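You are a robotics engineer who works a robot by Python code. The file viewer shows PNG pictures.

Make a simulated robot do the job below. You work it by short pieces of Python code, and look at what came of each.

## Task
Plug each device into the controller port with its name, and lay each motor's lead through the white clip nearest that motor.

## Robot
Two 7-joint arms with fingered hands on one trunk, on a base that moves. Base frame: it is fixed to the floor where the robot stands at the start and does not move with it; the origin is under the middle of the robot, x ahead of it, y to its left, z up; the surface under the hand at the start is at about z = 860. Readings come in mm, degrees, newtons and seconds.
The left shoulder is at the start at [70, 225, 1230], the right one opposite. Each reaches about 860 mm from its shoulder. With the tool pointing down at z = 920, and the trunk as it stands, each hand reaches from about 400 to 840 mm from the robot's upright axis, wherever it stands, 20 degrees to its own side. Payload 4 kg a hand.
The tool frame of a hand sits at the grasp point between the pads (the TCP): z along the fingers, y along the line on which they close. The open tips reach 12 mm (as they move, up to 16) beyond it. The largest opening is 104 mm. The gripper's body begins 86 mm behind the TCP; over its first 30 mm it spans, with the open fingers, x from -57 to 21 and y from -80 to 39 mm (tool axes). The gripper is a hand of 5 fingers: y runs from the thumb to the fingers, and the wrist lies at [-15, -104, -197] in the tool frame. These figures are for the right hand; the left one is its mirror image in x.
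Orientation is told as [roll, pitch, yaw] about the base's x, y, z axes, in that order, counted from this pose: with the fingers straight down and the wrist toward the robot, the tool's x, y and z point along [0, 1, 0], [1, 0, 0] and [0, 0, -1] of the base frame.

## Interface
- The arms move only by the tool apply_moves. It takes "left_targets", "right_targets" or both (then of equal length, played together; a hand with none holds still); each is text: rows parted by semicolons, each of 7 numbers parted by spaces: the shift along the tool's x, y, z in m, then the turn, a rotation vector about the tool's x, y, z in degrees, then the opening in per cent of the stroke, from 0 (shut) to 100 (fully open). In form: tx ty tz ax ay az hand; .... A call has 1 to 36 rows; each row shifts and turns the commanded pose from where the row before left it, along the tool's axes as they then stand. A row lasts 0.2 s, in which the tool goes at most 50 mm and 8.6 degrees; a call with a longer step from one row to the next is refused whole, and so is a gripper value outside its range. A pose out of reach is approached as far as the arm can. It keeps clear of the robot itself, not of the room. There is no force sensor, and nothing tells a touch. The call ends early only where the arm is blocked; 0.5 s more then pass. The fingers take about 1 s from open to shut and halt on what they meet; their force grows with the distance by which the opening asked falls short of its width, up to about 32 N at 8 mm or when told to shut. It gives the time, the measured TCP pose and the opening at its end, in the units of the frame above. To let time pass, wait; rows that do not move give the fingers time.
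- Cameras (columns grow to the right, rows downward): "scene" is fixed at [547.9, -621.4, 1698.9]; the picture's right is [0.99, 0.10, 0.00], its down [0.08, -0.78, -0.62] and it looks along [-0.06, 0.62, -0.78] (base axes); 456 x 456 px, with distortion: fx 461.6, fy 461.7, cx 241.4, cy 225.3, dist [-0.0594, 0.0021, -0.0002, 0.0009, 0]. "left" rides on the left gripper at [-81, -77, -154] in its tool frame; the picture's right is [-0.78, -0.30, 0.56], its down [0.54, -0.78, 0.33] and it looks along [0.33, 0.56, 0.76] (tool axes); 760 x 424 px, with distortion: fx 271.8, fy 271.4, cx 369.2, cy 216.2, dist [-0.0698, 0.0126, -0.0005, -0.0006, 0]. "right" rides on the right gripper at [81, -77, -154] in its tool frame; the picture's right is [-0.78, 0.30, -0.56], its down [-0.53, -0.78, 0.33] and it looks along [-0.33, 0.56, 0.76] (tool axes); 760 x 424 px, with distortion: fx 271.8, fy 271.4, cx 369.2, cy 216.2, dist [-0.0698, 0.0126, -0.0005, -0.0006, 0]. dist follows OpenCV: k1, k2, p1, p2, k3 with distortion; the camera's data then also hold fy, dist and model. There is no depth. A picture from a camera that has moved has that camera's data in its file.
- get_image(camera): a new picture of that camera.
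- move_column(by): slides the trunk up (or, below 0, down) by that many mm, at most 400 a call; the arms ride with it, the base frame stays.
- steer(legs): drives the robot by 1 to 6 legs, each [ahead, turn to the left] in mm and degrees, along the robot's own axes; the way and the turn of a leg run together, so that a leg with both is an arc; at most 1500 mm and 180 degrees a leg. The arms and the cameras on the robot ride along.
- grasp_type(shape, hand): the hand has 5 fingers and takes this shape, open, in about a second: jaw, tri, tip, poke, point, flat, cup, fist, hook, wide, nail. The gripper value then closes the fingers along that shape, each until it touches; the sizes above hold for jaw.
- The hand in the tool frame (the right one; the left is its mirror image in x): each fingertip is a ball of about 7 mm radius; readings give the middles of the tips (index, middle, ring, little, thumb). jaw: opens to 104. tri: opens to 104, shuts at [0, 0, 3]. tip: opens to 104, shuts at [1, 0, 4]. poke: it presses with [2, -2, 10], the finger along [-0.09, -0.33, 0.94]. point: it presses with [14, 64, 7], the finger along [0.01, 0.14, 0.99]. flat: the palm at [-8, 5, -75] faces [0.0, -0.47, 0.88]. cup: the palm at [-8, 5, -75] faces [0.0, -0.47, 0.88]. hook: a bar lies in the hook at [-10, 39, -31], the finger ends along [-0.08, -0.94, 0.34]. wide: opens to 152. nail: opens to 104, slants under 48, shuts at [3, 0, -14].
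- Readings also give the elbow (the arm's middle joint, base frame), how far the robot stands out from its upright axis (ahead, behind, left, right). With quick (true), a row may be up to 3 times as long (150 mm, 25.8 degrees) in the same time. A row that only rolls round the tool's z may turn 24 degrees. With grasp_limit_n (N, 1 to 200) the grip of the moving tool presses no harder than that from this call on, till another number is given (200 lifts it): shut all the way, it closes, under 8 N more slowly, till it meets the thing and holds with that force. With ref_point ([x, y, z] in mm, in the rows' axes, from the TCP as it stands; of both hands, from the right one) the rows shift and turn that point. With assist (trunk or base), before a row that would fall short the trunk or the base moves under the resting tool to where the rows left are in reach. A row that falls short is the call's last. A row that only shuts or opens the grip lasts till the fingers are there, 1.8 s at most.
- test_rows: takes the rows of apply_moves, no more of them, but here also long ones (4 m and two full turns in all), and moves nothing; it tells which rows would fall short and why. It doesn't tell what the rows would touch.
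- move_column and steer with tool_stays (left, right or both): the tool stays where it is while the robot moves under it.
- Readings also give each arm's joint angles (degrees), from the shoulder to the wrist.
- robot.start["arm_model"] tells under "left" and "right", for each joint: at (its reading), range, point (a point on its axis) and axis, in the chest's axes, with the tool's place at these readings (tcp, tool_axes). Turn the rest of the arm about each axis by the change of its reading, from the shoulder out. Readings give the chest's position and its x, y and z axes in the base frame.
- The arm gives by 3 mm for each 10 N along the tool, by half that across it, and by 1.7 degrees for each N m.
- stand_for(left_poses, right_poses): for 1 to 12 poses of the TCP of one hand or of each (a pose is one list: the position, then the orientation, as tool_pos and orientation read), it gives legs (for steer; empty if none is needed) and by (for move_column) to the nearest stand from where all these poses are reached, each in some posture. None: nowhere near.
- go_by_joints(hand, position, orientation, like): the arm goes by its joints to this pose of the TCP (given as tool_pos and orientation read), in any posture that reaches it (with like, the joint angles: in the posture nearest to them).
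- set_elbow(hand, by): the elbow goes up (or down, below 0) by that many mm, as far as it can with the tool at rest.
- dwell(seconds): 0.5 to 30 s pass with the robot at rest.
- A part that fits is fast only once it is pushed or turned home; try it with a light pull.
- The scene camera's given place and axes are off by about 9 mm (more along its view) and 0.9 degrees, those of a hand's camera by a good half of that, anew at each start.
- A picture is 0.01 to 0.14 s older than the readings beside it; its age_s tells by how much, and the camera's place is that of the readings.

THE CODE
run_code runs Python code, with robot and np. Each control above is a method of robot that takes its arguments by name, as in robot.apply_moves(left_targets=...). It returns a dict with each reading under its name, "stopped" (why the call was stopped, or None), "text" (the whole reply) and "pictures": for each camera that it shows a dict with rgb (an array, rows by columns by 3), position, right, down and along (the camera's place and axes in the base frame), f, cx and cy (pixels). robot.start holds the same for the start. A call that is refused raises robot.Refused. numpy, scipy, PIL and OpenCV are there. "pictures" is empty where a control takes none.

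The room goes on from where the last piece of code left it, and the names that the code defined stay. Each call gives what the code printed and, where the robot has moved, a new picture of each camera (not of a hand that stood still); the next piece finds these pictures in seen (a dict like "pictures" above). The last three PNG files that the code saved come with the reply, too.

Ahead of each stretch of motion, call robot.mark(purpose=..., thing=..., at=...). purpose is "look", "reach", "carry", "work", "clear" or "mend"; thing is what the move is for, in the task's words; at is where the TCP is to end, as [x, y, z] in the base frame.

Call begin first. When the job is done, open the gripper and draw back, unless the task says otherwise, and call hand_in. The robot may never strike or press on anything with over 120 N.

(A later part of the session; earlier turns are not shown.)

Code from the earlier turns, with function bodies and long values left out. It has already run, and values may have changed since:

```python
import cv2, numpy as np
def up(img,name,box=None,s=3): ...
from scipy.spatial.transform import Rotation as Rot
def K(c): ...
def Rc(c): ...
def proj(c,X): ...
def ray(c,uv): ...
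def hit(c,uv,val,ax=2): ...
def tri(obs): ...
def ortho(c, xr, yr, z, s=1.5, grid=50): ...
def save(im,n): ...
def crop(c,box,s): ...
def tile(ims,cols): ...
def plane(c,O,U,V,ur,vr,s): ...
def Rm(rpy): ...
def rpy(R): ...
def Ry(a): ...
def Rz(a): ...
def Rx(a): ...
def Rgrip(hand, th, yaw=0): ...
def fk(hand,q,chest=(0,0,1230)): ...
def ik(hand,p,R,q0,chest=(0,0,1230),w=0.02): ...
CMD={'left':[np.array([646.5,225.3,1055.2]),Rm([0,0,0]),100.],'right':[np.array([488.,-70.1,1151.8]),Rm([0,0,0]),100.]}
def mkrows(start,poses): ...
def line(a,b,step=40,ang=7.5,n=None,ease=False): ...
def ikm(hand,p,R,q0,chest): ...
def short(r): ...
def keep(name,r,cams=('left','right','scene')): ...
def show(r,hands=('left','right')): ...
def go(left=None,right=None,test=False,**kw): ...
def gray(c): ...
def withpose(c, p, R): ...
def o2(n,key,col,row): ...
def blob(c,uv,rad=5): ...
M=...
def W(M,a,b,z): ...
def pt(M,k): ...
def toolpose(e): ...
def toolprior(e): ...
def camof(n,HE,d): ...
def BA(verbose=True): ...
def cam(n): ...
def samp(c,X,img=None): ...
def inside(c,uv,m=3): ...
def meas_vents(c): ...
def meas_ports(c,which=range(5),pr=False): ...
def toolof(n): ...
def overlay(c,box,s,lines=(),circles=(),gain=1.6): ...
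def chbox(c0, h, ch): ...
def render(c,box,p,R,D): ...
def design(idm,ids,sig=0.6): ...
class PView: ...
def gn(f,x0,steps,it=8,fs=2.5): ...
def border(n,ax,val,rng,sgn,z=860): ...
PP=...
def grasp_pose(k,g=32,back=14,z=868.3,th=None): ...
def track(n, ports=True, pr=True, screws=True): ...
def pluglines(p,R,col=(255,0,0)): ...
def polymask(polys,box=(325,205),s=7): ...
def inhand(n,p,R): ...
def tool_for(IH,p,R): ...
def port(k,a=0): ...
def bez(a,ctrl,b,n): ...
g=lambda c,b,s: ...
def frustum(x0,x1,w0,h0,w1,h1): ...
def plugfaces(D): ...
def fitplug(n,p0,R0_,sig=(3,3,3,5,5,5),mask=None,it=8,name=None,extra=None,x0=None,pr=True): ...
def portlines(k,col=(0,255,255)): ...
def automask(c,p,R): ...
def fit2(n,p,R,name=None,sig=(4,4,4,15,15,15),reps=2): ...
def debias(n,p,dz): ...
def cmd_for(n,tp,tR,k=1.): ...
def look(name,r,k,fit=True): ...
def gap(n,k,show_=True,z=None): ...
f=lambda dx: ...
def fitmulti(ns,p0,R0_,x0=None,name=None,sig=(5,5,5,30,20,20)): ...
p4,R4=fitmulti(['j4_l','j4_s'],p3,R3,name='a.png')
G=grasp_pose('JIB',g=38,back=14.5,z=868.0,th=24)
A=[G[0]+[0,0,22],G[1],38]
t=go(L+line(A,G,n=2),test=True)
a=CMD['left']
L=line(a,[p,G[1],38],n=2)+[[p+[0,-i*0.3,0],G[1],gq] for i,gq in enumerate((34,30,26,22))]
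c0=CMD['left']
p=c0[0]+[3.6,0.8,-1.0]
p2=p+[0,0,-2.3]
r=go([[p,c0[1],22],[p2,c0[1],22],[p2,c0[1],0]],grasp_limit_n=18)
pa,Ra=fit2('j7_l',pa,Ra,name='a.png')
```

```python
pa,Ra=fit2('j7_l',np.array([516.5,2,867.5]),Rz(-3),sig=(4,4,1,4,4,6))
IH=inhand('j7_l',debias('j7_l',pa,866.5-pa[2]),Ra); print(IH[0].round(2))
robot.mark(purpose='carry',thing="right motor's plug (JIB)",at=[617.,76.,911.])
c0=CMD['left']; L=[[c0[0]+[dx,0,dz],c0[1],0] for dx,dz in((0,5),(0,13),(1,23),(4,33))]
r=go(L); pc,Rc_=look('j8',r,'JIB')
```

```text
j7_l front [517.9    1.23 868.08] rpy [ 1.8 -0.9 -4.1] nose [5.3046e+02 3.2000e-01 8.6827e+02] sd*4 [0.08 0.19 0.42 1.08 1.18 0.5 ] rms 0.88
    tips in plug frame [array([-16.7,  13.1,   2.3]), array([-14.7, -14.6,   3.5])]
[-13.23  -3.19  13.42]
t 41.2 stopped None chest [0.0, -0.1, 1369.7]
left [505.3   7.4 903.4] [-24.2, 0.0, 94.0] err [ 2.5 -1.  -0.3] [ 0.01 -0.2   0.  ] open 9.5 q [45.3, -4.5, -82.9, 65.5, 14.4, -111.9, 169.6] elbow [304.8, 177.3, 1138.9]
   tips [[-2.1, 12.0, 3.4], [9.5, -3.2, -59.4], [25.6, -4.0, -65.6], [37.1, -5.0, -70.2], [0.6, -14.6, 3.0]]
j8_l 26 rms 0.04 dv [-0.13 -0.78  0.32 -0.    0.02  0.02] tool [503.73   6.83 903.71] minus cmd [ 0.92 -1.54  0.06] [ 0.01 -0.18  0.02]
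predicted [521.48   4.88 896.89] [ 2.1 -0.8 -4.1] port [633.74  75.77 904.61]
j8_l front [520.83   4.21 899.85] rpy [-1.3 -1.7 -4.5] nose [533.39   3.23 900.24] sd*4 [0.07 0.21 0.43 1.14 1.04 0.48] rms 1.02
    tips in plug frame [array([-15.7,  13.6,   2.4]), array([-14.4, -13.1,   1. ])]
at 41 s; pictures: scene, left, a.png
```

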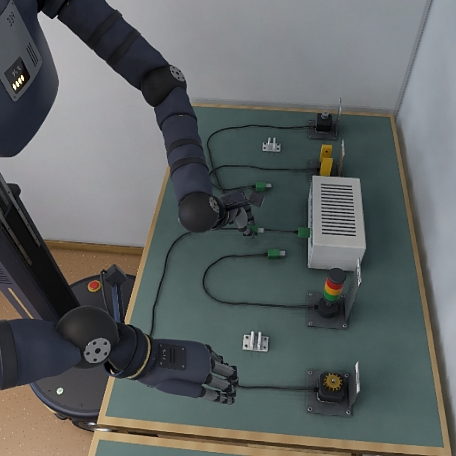

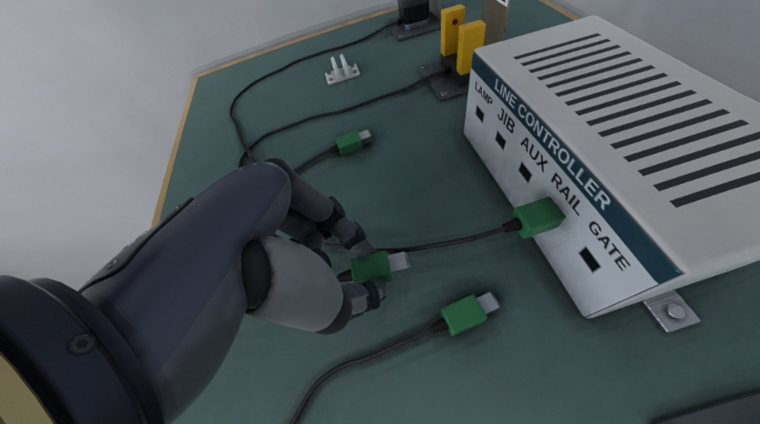

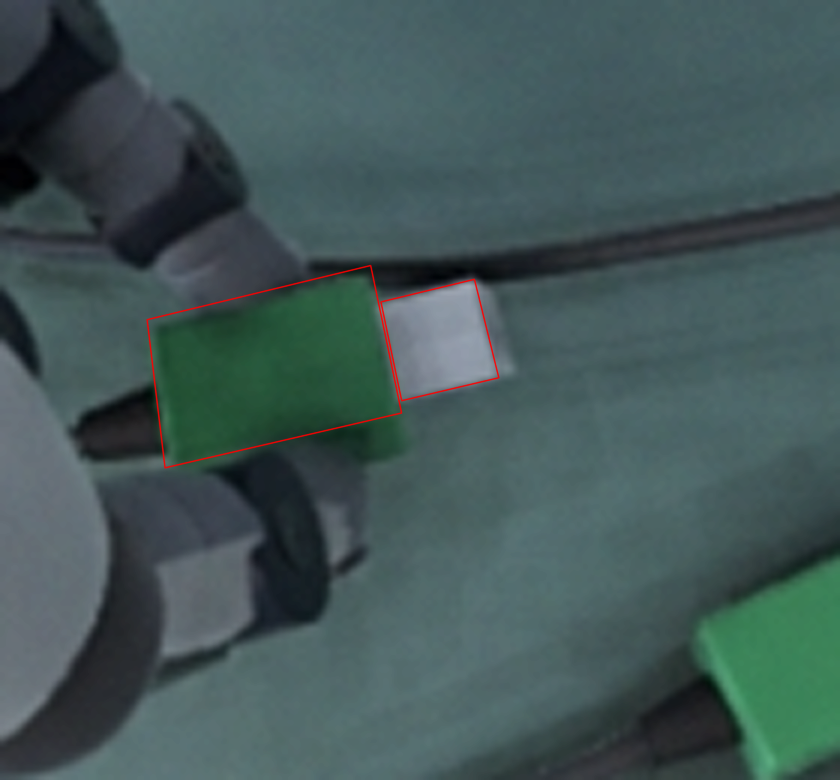

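```python
IH=inhand('j8_l',debias('j8_l',pc,-1.7),Rc_)
tp,tR=tool_for(IH,port('JIB',-19),Rz(M['yaw']-4)@Ry(-0.7)); tp=tp+[0,0.8,1.2]
T=[tp,tR,0]; a=CMD['left']
L=bez(a,[a[0]+[15,20,15],tp+[-45,0,3]],T,8)
t=go(L+[[tp+[26,0,0],tR,0]],test=True); print(tp,rpy(tR),short(t))
if 'every row' in t['text']:
    r=go(L,grasp_limit_n=15); pc,Rc_=look('j9',r,'JIB')
```

```text
[597.73079389  78.12003215 911.68885341] [-23.34488778  -1.46606211  94.63223815] every row is in reach
t 43.2 stopped None chest [-0.3, -0.4, 1370.1]
left [598.4  77.5 911.3] [-23.5, -1.6, 94.6] err [ 0.7 -0.6 -0.4] [ 0.15 -0.14 -0.04] open 9.2 q [52.3, -1.4, -79.5, 52.7, 16.3, -101.0, 158.5] elbow [328.8, 198.9, 1170.6]
   tips [[-0.8, 12.0, 3.3], [9.5, -3.2, -59.4], [25.6, -4.0, -65.6], [37.1, -5.0, -70.2], [1.4, -15.5, 4.1]]
j9_l 27 rms 0.04 dv [ 0.64 -0.49  0.56  0.03  0.09 -0.01] tool [598.75  77.29 912.75] minus cmd [ 1.02 -0.83  1.06] [ 0.18 -0.05 -0.05]
predicted [615.76  75.71 906.88] [ 0.2 -0.7 -3.9] port [633.74  75.77 904.61]
j9_l front [615.39  76.4  906.15] rpy [-0.3  0.6 -0.1] nose [627.99  76.38 906.02] sd*4 [0.07 0.26 0.55 1.25 1.16 0.55] rms 0.641
    tips in plug frame [array([-15.6,  13. ,   4.1]), array([-15.1, -14.4,   1.6])]
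at 43 s; pictures: scene, left, a.png
```

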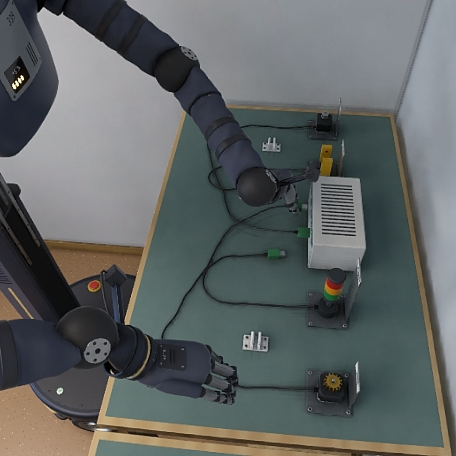

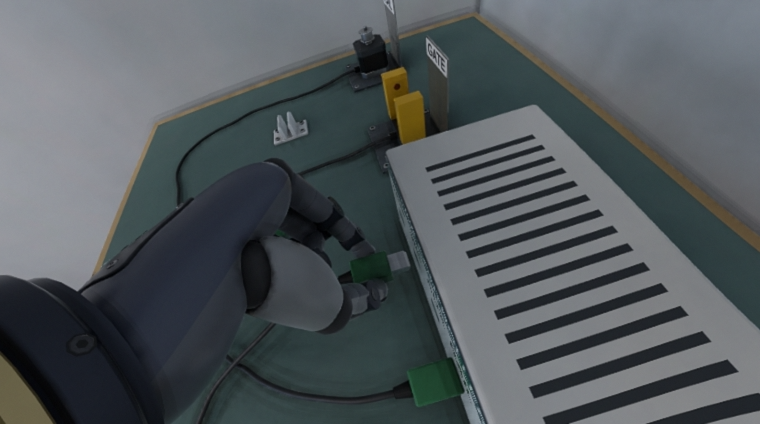

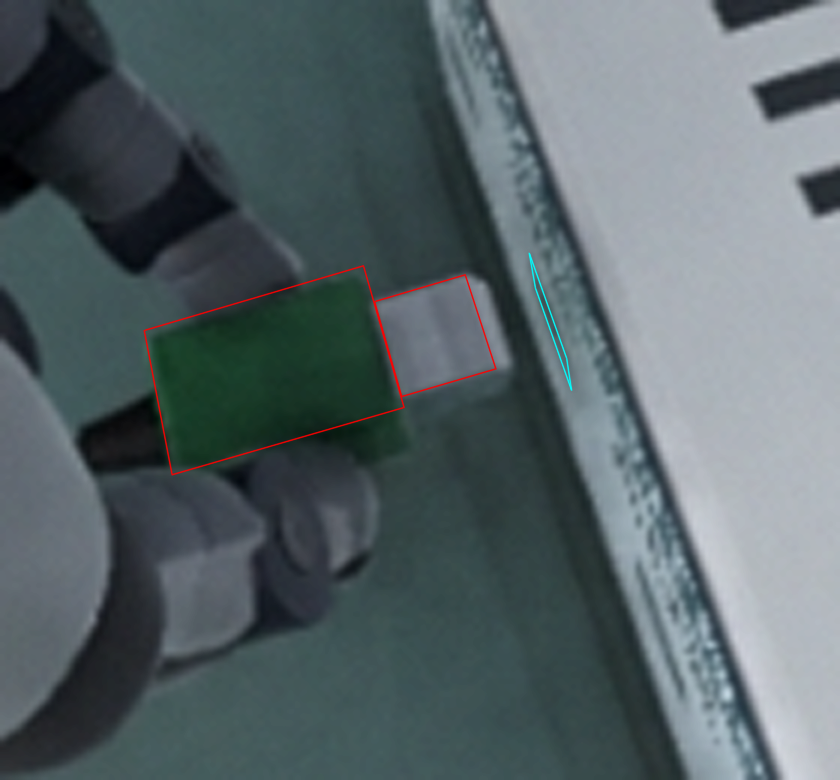

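```python
def enter(n,p,R,k,dz=-0.7):
    global IH
    IH=inhand(n,debias(n,p,dz),R); e=Rot.from_matrix(R).as_euler('xyz',degrees=True)
    Rt=Rot.from_euler('xyz',[e[0]*0.5,e[1]*0.3,M['yaw']+0.3*e[2]],degrees=True).as_matrix()
    T1=cmd_for(n,*tool_for(IH,port(k,-15.5),Rt)); T2=cmd_for(n,*tool_for(IH,port(k,-6.5),Rt))
    print('shift',(T1[0]-CMD['left'][0]).round(2),rpy(T1[1]).round(1))
    return go([T1]+line(T1,T2,n=3))
def greenx(n,k):
    c=cam(n); P_=port(k); xs=np.arange(590,640,.1); img=c['rgb'].astype(np.float32); gch=(img[...,1]-(img[...,0]+img[...,2])/2)/(img.mean(2)+5)
    pr=np.mean([samp(c,np.c_[xs,np.full(len(xs),P_[1]+b),np.full(len(xs),P_[2]+6.5)],gch)[0] for b in np.arange(-2,4.1,.5)],0)
    on=np.where(pr>np.percentile(pr,75)*.5)[0]; return P_[0]-(xs[on[0]]+26.3)
robot.mark(purpose='work',thing="right motor's plug into the JIB port",at=[617.,76.,911.])
r=enter('j9_l',pc,Rc_,'JIB'); look('j10',r,'JIB',fit=False); gp=greenx('j10_l','JIB'); print('gap',gp)
ims=[gap('j10_l','JIB')]
if gp<10.8:
    c0=CMD['left']; T=[c0[0]+[gp+6,0,0],c0[1],0]
    r=go([[c0[0],c0[1],0]]+line(c0,T,n=4),grasp_limit_n=24); look('j11',r,'JIB',fit=False); print('gap',greenx('j11_l','JIB')); ims.append(gap('j11_l','JIB'))
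save(tile(ims,2),'a.png')
save(np.clip(plane(cam('j9_l'),(712,0,0),(0,-1,0),(0,0,-1),(-450,-370),(-985,-925),8)*1.5,0,255).astype(np.uint8),'b.png')
```

```text
shift [ 2.81 -1.05 -0.96] [-23.8  -1.6  94.8]
t 44.5 stopped None chest [-0.5, -1.1, 1371.0]
left [607.2  76.6 911. ] [-23.8, -1.7, 94.7] err [-2.3 -0.5  0.3] [ 0.11 -0.01 -0.12] open 10.7 q [52.9, -3.5, -79.3, 48.0, 16.0, -98.7, 157.8] elbow [335.5, 186.2, 1174.4]
   tips [[-1.0, 13.8, 4.9], [9.5, -3.2, -59.4], [25.6, -4.0, -65.6], [37.1, -5.0, -70.2], [2.8, -14.7, 2.9]]
j10_l 27 rms 0.04 dv [-1.4  -0.99 -0.39  0.06  0.08  0.04] tool [607.22  75.73 910.61] minus cmd [-2.32 -1.36 -0.12] [ 0.16  0.07 -0.09]
predicted [623.88  75.22 903.39] [-0.2  0.3  0. ] port [633.74  75.77 904.61]
gap 11.93691717094714
j10_l green from 595.5 to 621.8 gap 11.9
at 45 s; pictures: scene, left, a.png, b.png
```

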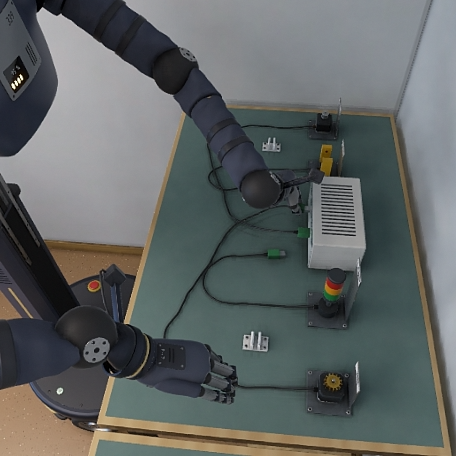

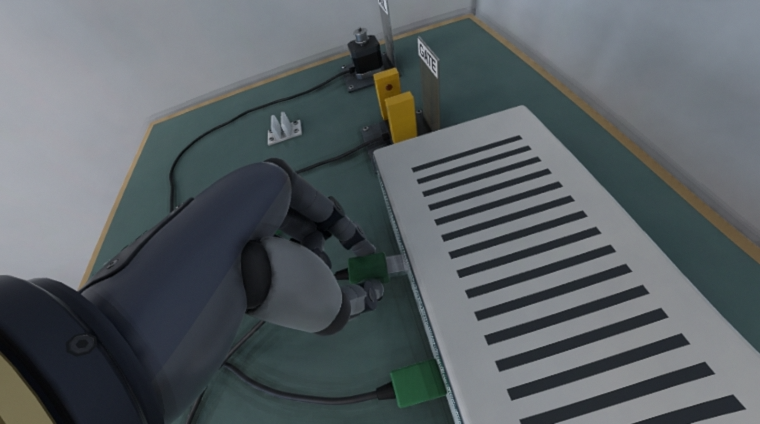

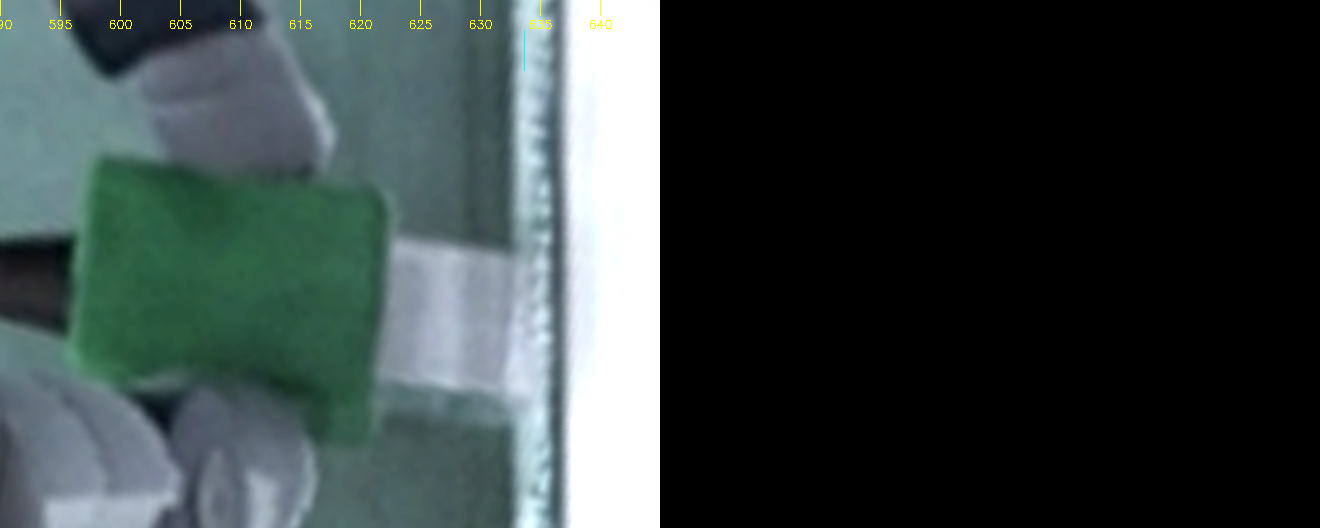

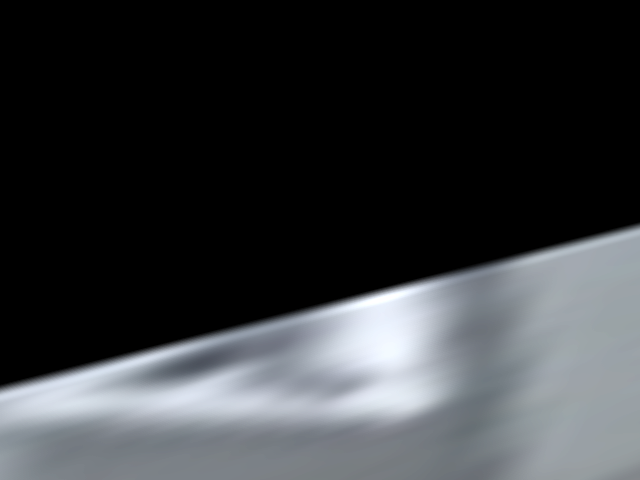

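```python
robot.mark(purpose='mend',thing="right motor's plug into the JIB port",at=[602.,77.,911.])
c0=CMD['left']; T=[c0[0]+[-7.5,0.7,0.6],c0[1],0]
r=go(line(c0,T,n=2),grasp_limit_n=13); pc,Rc_=look('j12',r,'JIB')
save(gap('j12_l','JIB'),'b.png')
```

```text
t 45.5 stopped None chest [-0.7, 0.2, 1370.7]
left [604.6  76.5 913.1] [-23.7, -1.6, 94.6] err [ 2.6 -1.3  1.8] [ 0.    0.08 -0.22] open 9.4 q [52.4, -2.5, -79.3, 50.5, 15.7, -100.0, 158.3] elbow [332.0, 192.6, 1172.5]
   tips [[-1.1, 12.4, 4.3], [9.5, -3.2, -59.4], [25.6, -4.0, -65.6], [37.1, -5.0, -70.2], [0.0, -15.8, 3.9]]
j12_l 27 rms 0.04 dv [-0.24 -0.98 -0.44  0.07 -0.08  0.04] tool [602.8   75.74 911.78] minus cmd [ 0.76 -2.05  0.46] [ 0.07  0.01 -0.18]
predicted [619.47  75.19 904.58] [-0.3  0.2 -0.1] port [633.74  75.77 904.61]
j12_l front [618.86  77.02 902.37] rpy [2.  1.1 2.6] nose [631.45  77.59 902.13] sd*4 [0.14 0.29 0.6  1.44 0.95 0.51] rms 0.85
    tips in plug frame [array([-13.9,  12.2,   5.6]), array([-14.1, -16. ,   5.7])]
j12_l green from 592.8 to 618.5 gap 15.2
at 46 s; pictures: scene, left, a.png, b.png
```

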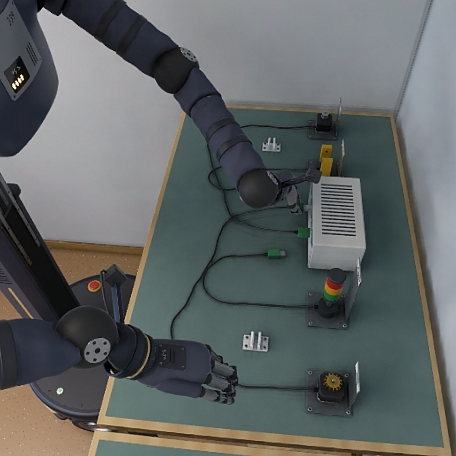

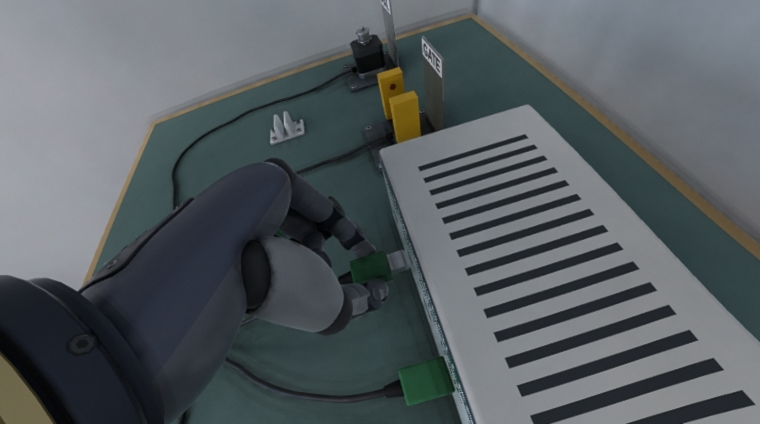

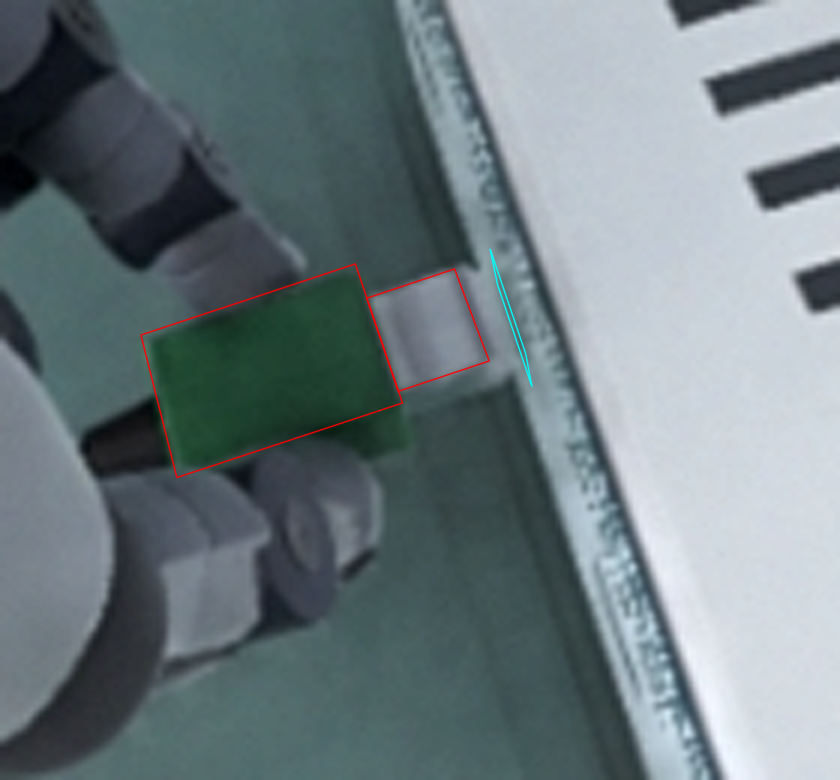

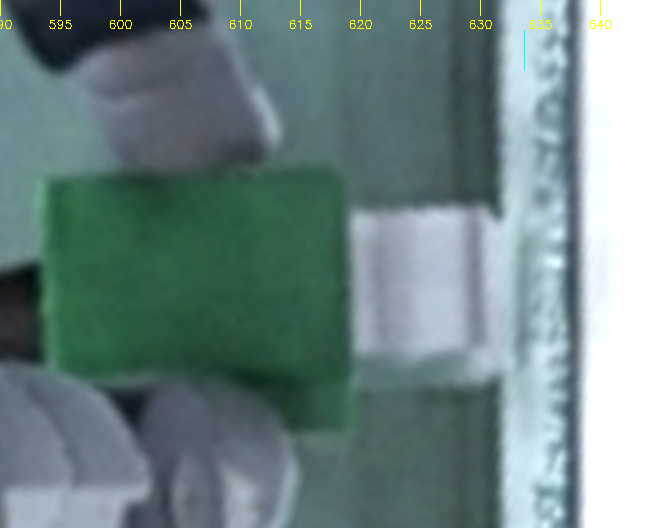

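```python
robot.mark(purpose='work',thing="right motor's plug into the JIB port",at=[617.,76.,911.])
c0=CMD['left']; T=[c0[0]+[7,-0.2,0.6],c0[1],0]
r=go(line(c0,T,n=3)); look('j13',r,'JIB',fit=False); gp=greenx('j13_l','JIB'); print('gap',gp)
ims=[gap('j13_l','JIB')]
if gp<10.6:
    c0=CMD['left']; T=[c0[0]+[gp+6,0,0],c0[1],0]
    r=go([[c0[0],c0[1],0]]+line(c0,T,n=4),grasp_limit_n=24); look('j14',r,'JIB',fit=False); print('gap',greenx('j14_l','JIB')); ims.append(gap('j14_l','JIB'))
save(tile(ims,2),'a.png')
```

```text
t 46.7 stopped None chest [-1.0, 0.3, 1370.7]
left [608.8  76.3 912.1] [-23.6, -1.6, 94.8] err [-0.2 -1.3  0.2] [-0.01  0.18 -0.01] open 10.6 q [52.9, -3.5, -79.0, 48.0, 15.8, -98.9, 157.6] elbow [332.5, 187.4, 1176.5]
   tips [[0.5, 13.1, 3.6], [9.5, -3.2, -59.4], [25.6, -4.0, -65.6], [37.1, -5.0, -70.2], [1.2, -15.0, 3.4]]
j13_l 27 rms 0.04 dv [-0.82 -0.84 -0.27  0.14 -0.07 -0.03] tool [608.06  75.55 912.07] minus cmd [-0.99 -2.04  0.14] [ 0.13  0.11 -0.04]
predicted [624.71  75.04 904.84] [-0.2  0.3  0.1] port [633.74  75.77 904.61]
gap 10.536917170946822
j13_l green from 596.9 to 623.0 gap 10.7
t 48.2 stopped None chest [-3.3, -0.2, 1371.5]
left [619.4  77.4 911.1] [-23.4, -1.6, 95.0] err [-6.2 -0.2 -0.8] [-0.03  0.38  0.19] open 8.5 q [53.9, -5.6, -78.4, 42.5, 16.0, -96.3, 155.8] elbow [334.5, 173.2, 1183.1]
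   tips [[0.5, 13.1, 3.6], [7.6, -2.5, -57.8], [25.6, -4.0, -65.6], [37.1, -5.0, -70.2], [6.0, -13.3, 1.8]]
j14_l 27 rms 0.03 dv [-3.22 -0.25  0.46  0.11  0.02 -0.  ] tool [617.85  76.94 912.04] minus cmd [-7.74 -0.66  0.12] [0.09 0.4  0.19]
predicted [634.47  76.49 904.73] [-0.2  0.6  0.3] port [633.74  75.77 904.61]
gap 3.7369171709452758
j14_l green from 603.7 to 629.7 gap 4.0
at 48 s; pictures: scene, left, a.png
```

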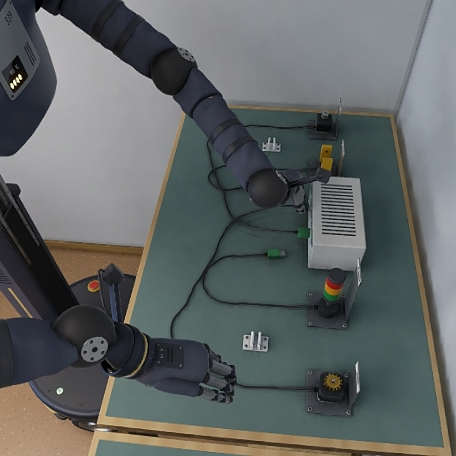

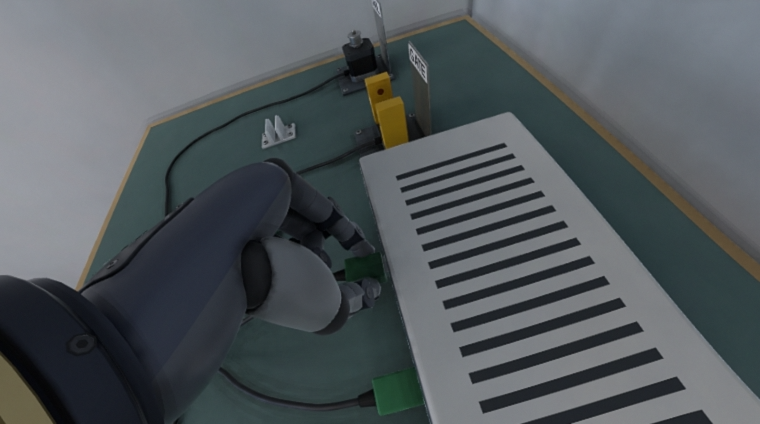

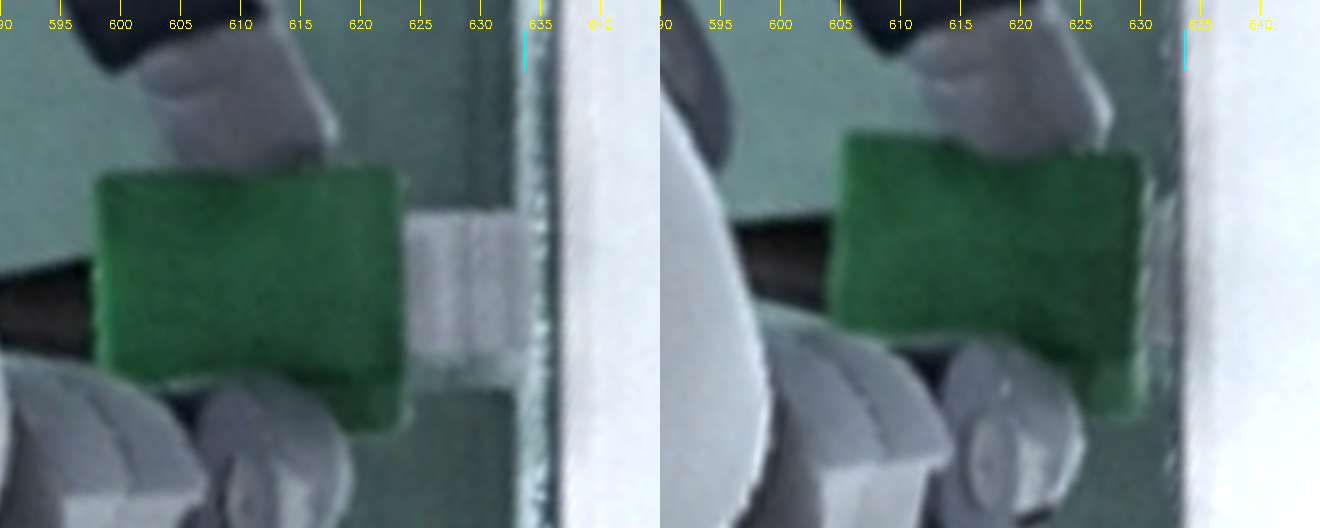

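```python
c0=CMD['left']; T=[c0[0]+[4.5,-1.5,0],c0[1],0]
r=go(line(c0,T,n=2)); look('j15',r,'JIB',fit=False); gp=greenx('j15_l','JIB'); print('gap',gp)
save(gap('j15_l','JIB'),'a.png')
```

```text
t 49.0 stopped None chest [-3.0, -0.2, 1371.5]
left [622.   77.2 912.2] [-23.4, -1.8, 95.2] err [-8.1  1.1  0.3] [0.17 0.4  0.39] open 8.8 q [54.3, -6.6, -78.2, 40.3, 15.9, -95.4, 155.4] elbow [339.9, 166.1, 1184.5]
   tips [[0.2, 13.6, 4.5], [7.6, -2.5, -57.8], [25.6, -4.0, -65.6], [37.1, -5.0, -70.2], [6.1, -11.8, 1.4]]
j15_l 26 rms 0.03 dv [-3.06 -0.76 -0.46  0.04  0.04 -0.05] tool [621.76  76.16 911.69] minus cmd [-8.32  0.07 -0.24] [0.22 0.43 0.34]
predicted [638.38  75.78 904.36] [-0.1  0.7  0.5] port [633.74  75.77 904.61]
gap 0.23691717094447995
j15_l green from 607.2 to 630.7 gap 3.0
at 49 s; pictures: scene, left, a.png
```

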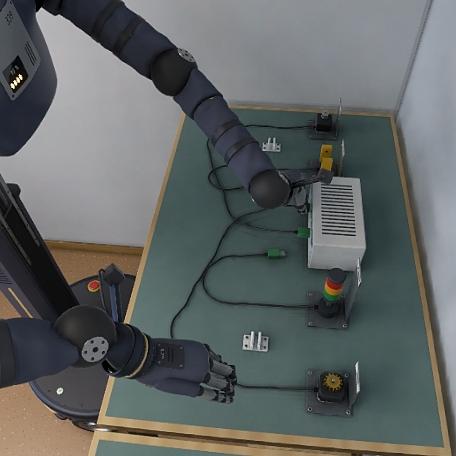

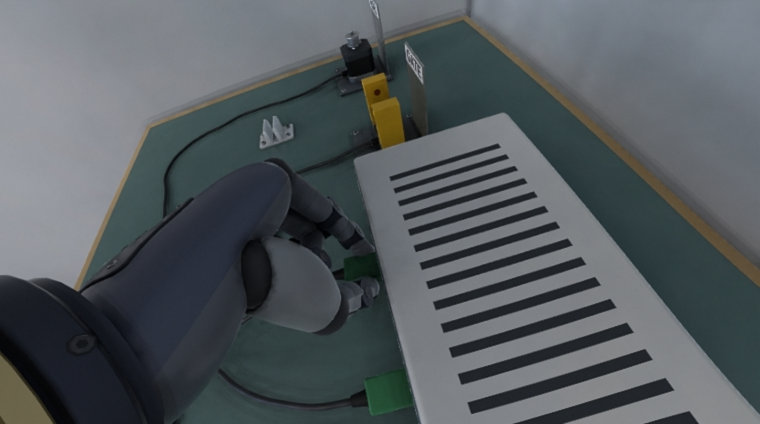

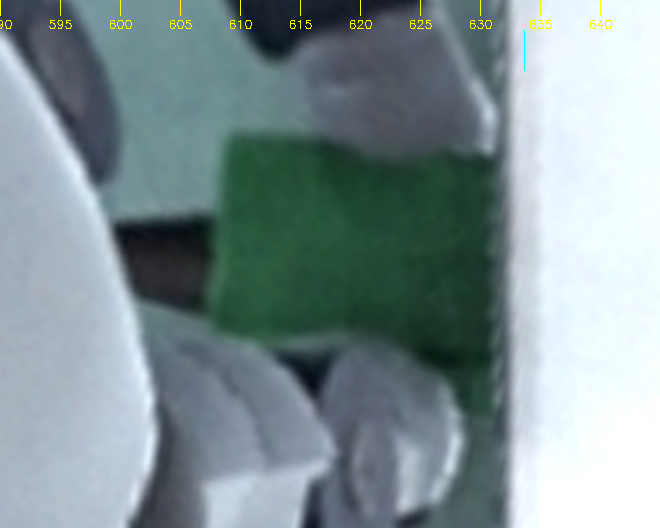

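```python
c0=CMD['left']; f=lambda dx,dy:[c0[0]+[dx,dy,0],c0[1],0]
r=go([f(1.5,-1),f(1.5,-1),f(-4,-0.5),f(-9,0),f(-13,0.5)]); look('j16',r,'JIB',fit=False); print('gap',greenx('j16_l','JIB'))
save(gap('j16_l','JIB'),'a.png')
```

```text
t 50.3 stopped None chest [1.7, 0.7, 1371.0]
left [619.2  76.1 911.7] [-23.7, -1.6, 94.7] err [ 2.1 -0.5 -0.2] [ 0.    0.08 -0.12] open 8.5 q [53.5, -4.7, -78.2, 44.8, 15.1, -97.2, 156.4] elbow [334.0, 178.8, 1182.0]
   tips [[-1.0, 13.4, 4.6], [7.6, -2.5, -57.8], [25.6, -4.0, -65.6], [37.1, -5.0, -70.2], [3.3, -13.0, 1.8]]
j16_l 27 rms 0.03 dv [ 0.98 -0.02 -0.    0.1  -0.07 -0.01] tool [619.29  76.06 912.06] minus cmd [ 2.21 -0.53  0.13] [ 0.1   0.01 -0.12]
predicted [635.96  75.53 904.86] [-0.2  0.2  0. ] port [633.74  75.77 904.61]
gap 0.7369171709445936
j16_l green from 606.7 to 632.0 gap 1.7
at 50 s; pictures: scene, right, a.png
```

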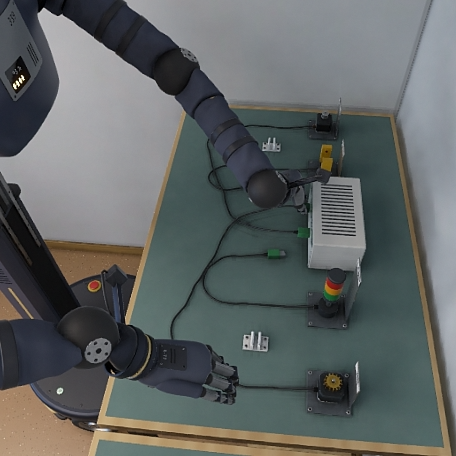

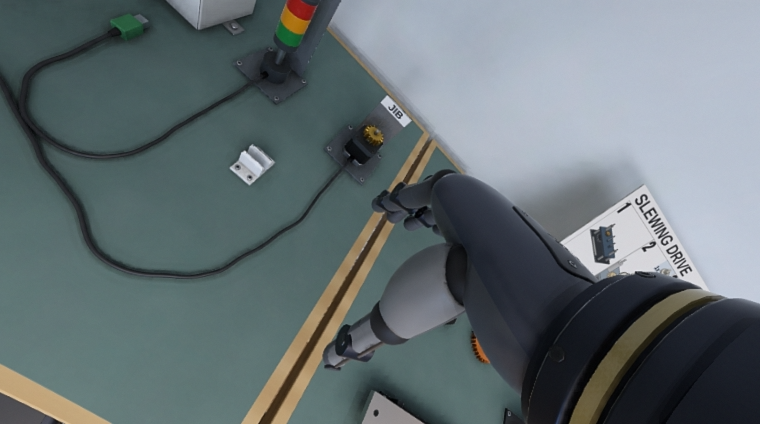

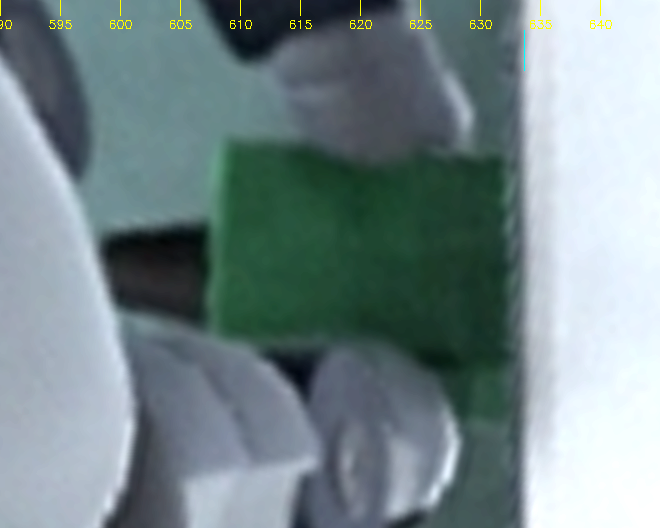

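```python
B=[np.array([585,45,940.]),Rgrip('left',24,5),32]
def seq(dz):
    G=grasp_pose('LAMP',z=869.0,th=24); A=[G[0]+[0,0,22],G[1],32]
    L=[B]+line(B,A,n=3)+[G]
    T=[np.array([600,113,912.]),Rgrip('left',24,4),0]
    L+=bez(G,[G[0]+[-5,0,80],T[0]+[-70,0,40]],T,6)+[[T[0]+[30,0,0],T[1],0]]
    G2=grasp_pose('GATE',z=869.0,th=24); A2=[G2[0]+[0,0,25],G2[1],32]
    L+=line([T[0]+[0,0,30],T[1],0],A2,n=3)+[G2]
    T=[np.array([600,-31,912.]),Rgrip('left',24,4),0]
    L+=bez(G2,[G2[0]+[0,0,80],T[0]+[-70,0,40]],T,7)+[[T[0]+[30,0,0],T[1],0]]
    return [B]+[[x[0]-[0,0,dz],x[1],x[2]] for x in L]
for dz in (-70,-90,-110,-130,-150):
    s=seq(dz); print(dz,len(s),short(go(s,test=True)))
```

```text
-70 25 left hand would fall short: row 9, 19, 20, 21, 22, 25 (row 9: joint 6, 7 at its end (1 is at the shoulder); short by 30.0 mm and 0.0 degrees; the last pose is in reach with the trunk moved by -50.0 mm; with assist the robot looks 
-90 25 left hand would fall short: row 8, 9, 10, 16, 18, 19, 20, 21, 22, 25 (row 8: joint 6, 7 at its end (1 is at the shoulder); short by 13.0 mm and 0.0 degrees; the last pose is in reach with the trunk moved by -50.0 mm; with assist t
-110 25 left hand would fall short: row 8, 9, 10, 16, 17, 18, 19, 20, 21, 22, 23 (row 8: joint 6, 7 at its end (1 is at the shoulder); short by 30.0 mm and 0.0 degrees; another posture of the arm reaches the last pose; with assist the rob
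-130 25 left hand would fall short: row 7, 8, 9, 10, 15, 16, 17, 18, 19, 20, 21, 22, 23 (row 7: joint 6, 7 at its end (1 is at the shoulder); short by 8.0 mm and 0.0 degrees; another posture of the arm reaches the last pose; with assist t
-150 25 left hand would fall short: row 3, 4, 5, 7, 8, 9, 10, 11, 15, 16, 17, 18, 19, 20, 21, 22, 23 (row 3: joint 6, 7 at its end (1 is at the shoulder); short by 11.0 mm and 0.0 degrees; another posture of the arm reaches the last pose;
at 50 s; pictures: scene
```

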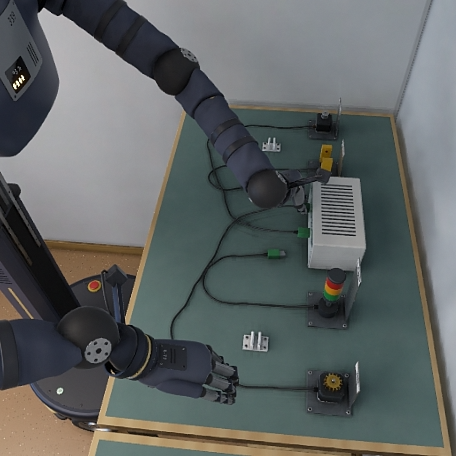

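```python
def seqL(dz,th):
    G=grasp_pose('LAMP',z=869.0,th=th); A=[G[0]+[0,0,22],G[1],32]
    L=[B]+line(B,A,n=3)+[G]
    T=[np.array([600,113,912.]),Rgrip('left',th,4),0]
    L+=bez(G,[G[0]+[-20,0,75],T[0]+[-80,0,15]],T,7)+[[T[0]+[30,0,0],T[1],0]]
    return [B]+[[x[0]-[0,0,dz],x[1],x[2]] for x in L]
def seqG(dz,th):
    T=[np.array([600,113,935.]),Rgrip('left',th,4),0]
    G2=grasp_pose('GATE',z=869.0,th=th); A2=[G2[0]+[0,0,22],G2[1],32]
    L=[T]+line(T,A2,n=3)+[G2]
    T=[np.array([600,-31,912.]),Rgrip('left',th,4),0]
    L+=bez(G2,[G2[0]+[10,0,75],T[0]+[-80,0,15]],T,7)+[[T[0]+[30,0,0],T[1],0]]
    return [B]+[[x[0]-[0,0,dz],x[1],x[2]] for x in L]
print([x[0].round() for x in seqL(0,24)])
for dz in (-25,-40,-55,-70):
  for th in (20,24):
    print('L',dz,th,short(go(seqL(dz,th),test=True))[:150])
for dz in (-40,-60,-80,-100,-120):
  for th in (15,20,24):
    print('G',dz,th,short(go(seqG(dz,th),test=True))[:150])
```

```text
[array([585.,  45., 940.]), array([585.,  45., 940.]), array([575.,  19., 925.]), array([566.,  -8., 910.]), array([556., -34., 895.]), array([556., -34., 873.]), array([550., -29., 894.]), array([543.,  -9., 914.]), array([540.,  23., 924.]), array([544.,  59., 926.]), array([557.,  90., 923.]), array([578., 109., 917.]), array([600., 113., 912.]), array([630., 113., 912.])]
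L -25 20 left hand would fall short: row 5, 6 (row 5: the arm would meet the robot's body; short by 11.0 mm and 1.0 degrees; another posture of the arm reaches
L -25 24 left hand would fall short: row 5, 6 (row 5: the arm would meet the robot's body; short by 9.0 mm and 0.0 degrees; another posture of the arm reaches 
L -40 20 left hand would fall short: row 6 (row 6: the arm would meet the robot's body; short by 23.0 mm and 0.0 degrees; another posture of the arm reaches th
L -40 24 left hand would fall short: row 6 (row 6: the arm would meet the robot's body; short by 22.0 mm and 0.0 degrees; another posture of the arm reaches th
L -55 20 left hand would fall short: row 6 (row 6: the arm would meet the robot's body; short by 16.0 mm and 0.0 degrees; another posture of the arm reaches th
L -55 24 left hand would fall short: row 6 (row 6: the arm would meet the robot's body; short by 11.0 mm and 0.0 degrees; another posture of the arm reaches th
L -70 20 every row is in reach
L -70 24 left hand would fall short: row 9, 10 (row 9: joint 6, 7 at its end (1 is at the shoulder); short by 28.0 mm and 0.0 degrees; another posture of the a
G -40 15 left hand would fall short: row 13, 14 (row 13: the arm would meet the robot's body; short by 18.0 mm and 0.0 degrees; the last pose is in reach with 
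G -40 20 left hand would fall short: row 13, 14 (row 13: the arm would meet the robot's body; short by 12.0 mm and 0.0 degrees; the last pose is in reach with 
G -40 24 left hand would fall short: row 13, 14 (row 13: the arm would meet the robot's body; short by 7.0 mm and 0.0 degrees; the last pose is in reach with t
G -60 15 left hand would fall short: row 13, 14 (row 13: the arm would meet the robot's body; short by 9.0 mm and 0.0 degrees; the last pose is in reach with t
G -60 20 left hand would fall short: row 9, 14 (row 9: joint 6, 7 at its end (1 is at the shoulder); short by 11.0 mm and 0.0 degrees; the last pose is in reac
G -60 24 left hand would fall short: row 8, 9, 10, 14 (row 8: joint 6, 7 at its end (1 is at the shoulder); short by 13.0 mm and 0.0 degrees; the last pose is 
G -80 15 left hand would fall short: row 14 (row 14: the arm would meet the robot's body; short by 32.0 mm and 0.0 degrees; the last pose is in reach with the 
G -80 20 left hand would fall short: row 8, 9, 10, 14 (row 8: joint 6, 7 at its end (1 is at the shoulder); short by 13.0 mm and 0.0 degrees; the last pose is 
G -80 24 left hand would fall short: row 8, 9, 10, 11, 14 (row 8: joint 6, 7 at its end (1 is at the shoulder); short by 37.0 mm and 0.0 degrees; the last pose
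G -100 15 left hand would fall short: row 9, 14 (row 9: joint 6, 7 at its end (1 is at the shoulder); short by 11.0 mm and 0.0 degrees; the last pose is in reac
G -100 20 left hand would fall short: row 8, 9, 10, 11, 14 (row 8: joint 6, 7 at its end (1 is at the shoulder); short by 37.0 mm and 0.0 degrees; the last pose
G -100 24 left hand would fall short: row 5, 7, 8, 9, 10, 11, 14 (row 5: joint 6, 7 at its end (1 is at the shoulder); short by 24.0 mm and 0.0 degrees; the las
G -120 15 left hand would fall short: row 8, 9, 10, 14 (row 8: joint 6, 7 at its end (1 is at the shoulder); short by 13.0 mm and 0.0 degrees; the last pose is 
G -120 20 left hand would fall short: row 5, 7, 8, 9, 10, 11 (row 5: joint 6, 7 at its end (1 is at the shoulder); short by 13.0 mm and 0.0 degrees; the last po
G -120 24 left hand would fall short: row 5, 6, 7, 8, 9, 10, 11, 12 (row 5: joint 6, 7 at its end (1 is at the shoulder); short by 38.0 mm and 1.0 degrees; anot
at 50 s; pictures: scene
```

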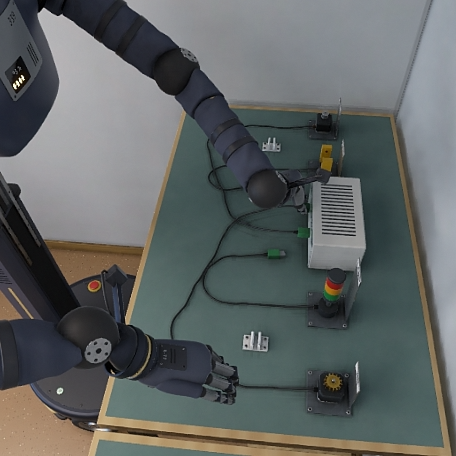

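```python
def rot(s,a): return [s[0]]+[[Rz(a)@x[0],Rz(a)@x[1],x[2]] for x in s[1:]]
for a in (8,12,16,20,25):
  for dz in (0,-30):
    for th in (21,24):
      s=seqL(dz,th)+seqG(dz,th)[1:]
      print(a,dz,th,short(go(rot(s,a),test=True))[:130])
```

```text
8 0 21 every row is in reach
8 0 24 every row is in reach
8 -30 21 left hand would fall short: row 9, 10, 21, 22, 23 (row 9: joint 6, 7 at its end (1 is at the shoulder); short by 32.0 mm and 0.0 d
8 -30 24 left hand would fall short: row 8, 9, 10, 21, 22, 23, 24 (row 8: joint 6, 7 at its end (1 is at the shoulder); short by 6.0 mm and
12 0 21 left hand would fall short: row 9, 22, 23 (row 9: joint 6, 7 at its end (1 is at the shoulder); short by 12.0 mm and 0.0 degrees; 
12 0 24 left hand would fall short: row 9, 10, 22, 23 (row 9: joint 6, 7 at its end (1 is at the shoulder); short by 23.0 mm and 0.0 degre
12 -30 21 left hand would fall short: row 8, 9, 10, 11, 21, 22, 23, 24 (row 8: joint 6, 7 at its end (1 is at the shoulder); short by 18.0 m
12 -30 24 left hand would fall short: row 8, 9, 10, 11, 21, 22, 23, 24, 25 (row 8: joint 6, 7 at its end (1 is at the shoulder); short by 23
16 0 21 every row is in reach
16 0 24 every row is in reach
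16 -30 21 left hand would fall short: row 8, 9, 10, 24 (row 8: the arm would meet the robot's body; short by 17.0 mm and 0.0 degrees; anothe
16 -30 24 left hand would fall short: row 8, 9 (row 8: the arm would meet the robot's body; short by 5.0 mm and 0.0 degrees; another posture
20 0 21 left hand would fall short: row 8, 9, 10, 11, 21, 22, 23, 24, 25 (row 8: joint 6, 7 at its end (1 is at the shoulder); short by 22
20 0 24 left hand would fall short: row 8, 9, 10, 11 (row 8: joint 6, 7 at its end (1 is at the shoulder); short by 26.0 mm and 0.0 degree
20 -30 21 left hand would fall short: row 8, 9 (row 8: the arm would meet the robot's body; short by 17.0 mm and 0.0 degrees; another postur
20 -30 24 every row is in reach
25 0 21 every row is in reach
25 0 24 every row is in reach
25 -30 21 left hand would fall short: row 8 (row 8: the arm would meet the robot's body; short by 5.0 mm and 0.0 degrees; another posture of
25 -30 24 every row is in reach
at 50 s; pictures: scene
```

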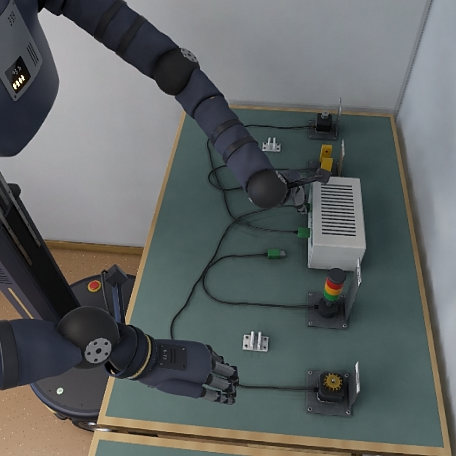

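```python
for a in (6,7,9,10):
    s=seqL(0,23)+seqG(0,23)[1:]; print(a,short(go(rot(s,a),test=True))[:130])
c0=CMD['left']; f=lambda dx,dy,dz,g_:[c0[0]+[dx,dy,dz],c0[1],g_]
r=go([f(7,-1,0,0),f(12,-1.5,0,0),f(12,-1.5,0,0),f(3,-0.5,0,0)])
robot.mark(purpose='clear',thing="right motor's plug (JIB)",at=[595.,70.,940.])
r=go([f(3,-0.5,0,28),f(-6,0,12,30),f(-24,-4,30,32)],grasp_limit_n=17); show(r,['left']); keep('j17',r,['left']); track('j17_l',ports=False)
print('gap JIB',greenx('j17_l','JIB'))
save(gap('j17_l','JIB'),'a.png')
```

```text
6 left hand would fall short: row 27 (row 27: the arm would meet the robot's body; short by 14.0 mm and 0.0 degrees; the last pose i
7 left hand would fall short: row 27 (row 27: the arm would meet the robot's body; short by 5.0 mm and 0.0 degrees; the last pose is
9 every row is in reach
10 left hand would fall short: row 22 (row 22: joint 6, 7 at its end (1 is at the shoulder); short by 11.0 mm and 0.0 degrees; anothe
t 53.7 stopped None chest [0.1, -0.7, 1370.2]
left [593.7  71.8 940.9] [-23.7, -1.6, 94.7] err [ 0.6 -0.8 -1. ] [ 0.    0.08 -0.12] open 33.6 q [53.9, 0.0, -79.3, 58.9, 17.5, -106.3, 159.1] elbow [335.2, 206.7, 1177.7]
   tips [[0.2, 24.0, 3.2], [7.8, -3.4, -48.4], [25.9, -8.4, -54.7], [35.6, -9.8, -62.4], [0.5, -24.6, 2.8]]
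j17_l 29 rms 0.03 dv [ 0.02 -1.36  0.13  0.09 -0.06 -0.02] tool [593.63  70.42 941.66] minus cmd [ 0.55 -2.17 -0.27] [ 0.09  0.02 -0.14]
gap JIB 0.7369171709445936
j17_l green from 606.7 to 632.8 gap 0.9
at 54 s; pictures: scene, left, a.png
```

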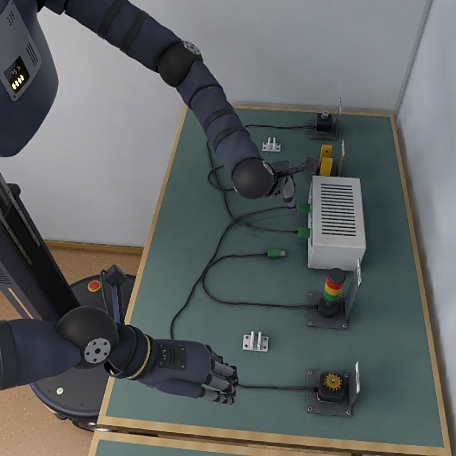

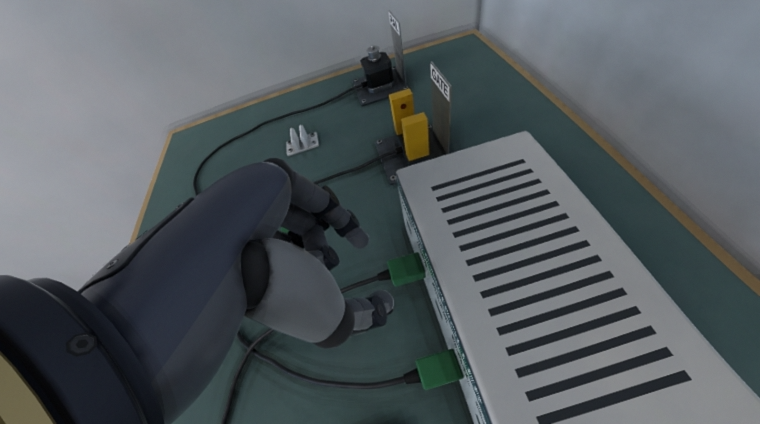

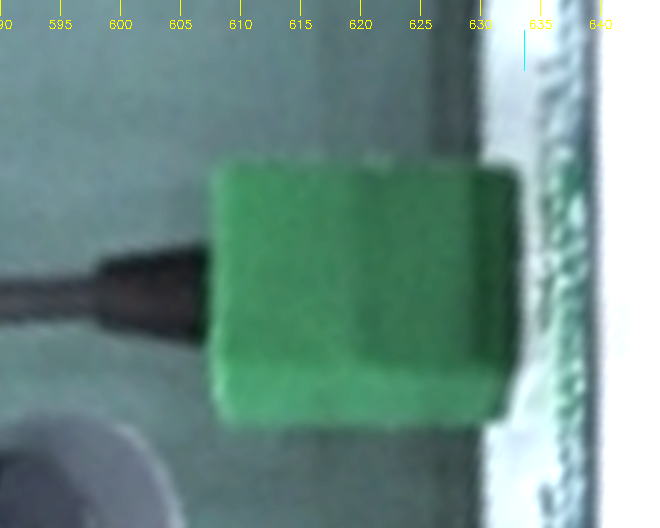

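```python
save(np.clip(plane(cam('j17_l'),(712,0,0),(0,-1,0),(0,0,-1),(-460,-360),(-990,-925),7)*1.4,0,255).astype(np.uint8),'b.png')
print('gap RAIL',greenx('j17_l','RAIL'))
robot.mark(purpose='reach',thing="lamp's plug (LAMP)",at=[556.,-34.,873.])
r=robot.steer(legs=[[0,-8.7]],tool_stays='right'); print(r['robot x, y, heading'],r['stopped'])
def rebase(r,hands=('left','right')):
    for h in hands: CMD[h][0]=np.array(r[h+'_tool_pos']); CMD[h][1]=Rm(r[h+'_orientation'])
show(r); rebase(r,['left']); keep('k0',r,['left']); track('k0_l',ports=False)
```

```text
gap RAIL 0.5715858424775888
[-5.2, -0.4, -8.8] None
t 56.0 stopped None chest [-0.4, -0.4, 1370.2]
left [598.6 -20.8 941.1] [-23.7, -1.7, 85.8] err [  5.5 -93.4  -0.8] [ 0.11  0.08 -9.02] open 32.5 q [53.5, -0.1, -78.6, 59.0, 16.7, -106.5, 158.7] elbow [365.4, 153.5, 1176.4]
   tips [[0.2, 24.0, 3.2], [7.8, -3.4, -48.4], [25.9, -8.4, -54.7], [35.6, -9.8, -62.4], [0.5, -24.6, 2.8]]
right [ 440.7 -382.1 1010.4] [0.0, 0.0, 9.8] err [ 0.7 -2.1  0.4] [ 0.   0.  -0.2] open 103.7 q [73.5, 73.1, -101.4, 112.1, -131.0, 35.1, -139.1] elbow [94.8, -557.6, 1332.7]
   tips [[6.7, 57.9, 3.2], [-11.2, 59.2, 4.2], [-27.3, 59.2, -0.8], [-42.9, 56.8, -19.3], [-0.7, -59.1, 1.8]]
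k0_l 30 rms 0.05 dv [-0.98  0.1   0.45  0.01 -0.03  0.02] tool [596.92 -20.8  941.58] minus cmd [-1.68 -0.    0.48] [ 0.01 -0.03  0.02]
at 56 s; pictures: scene, left, b.png
```

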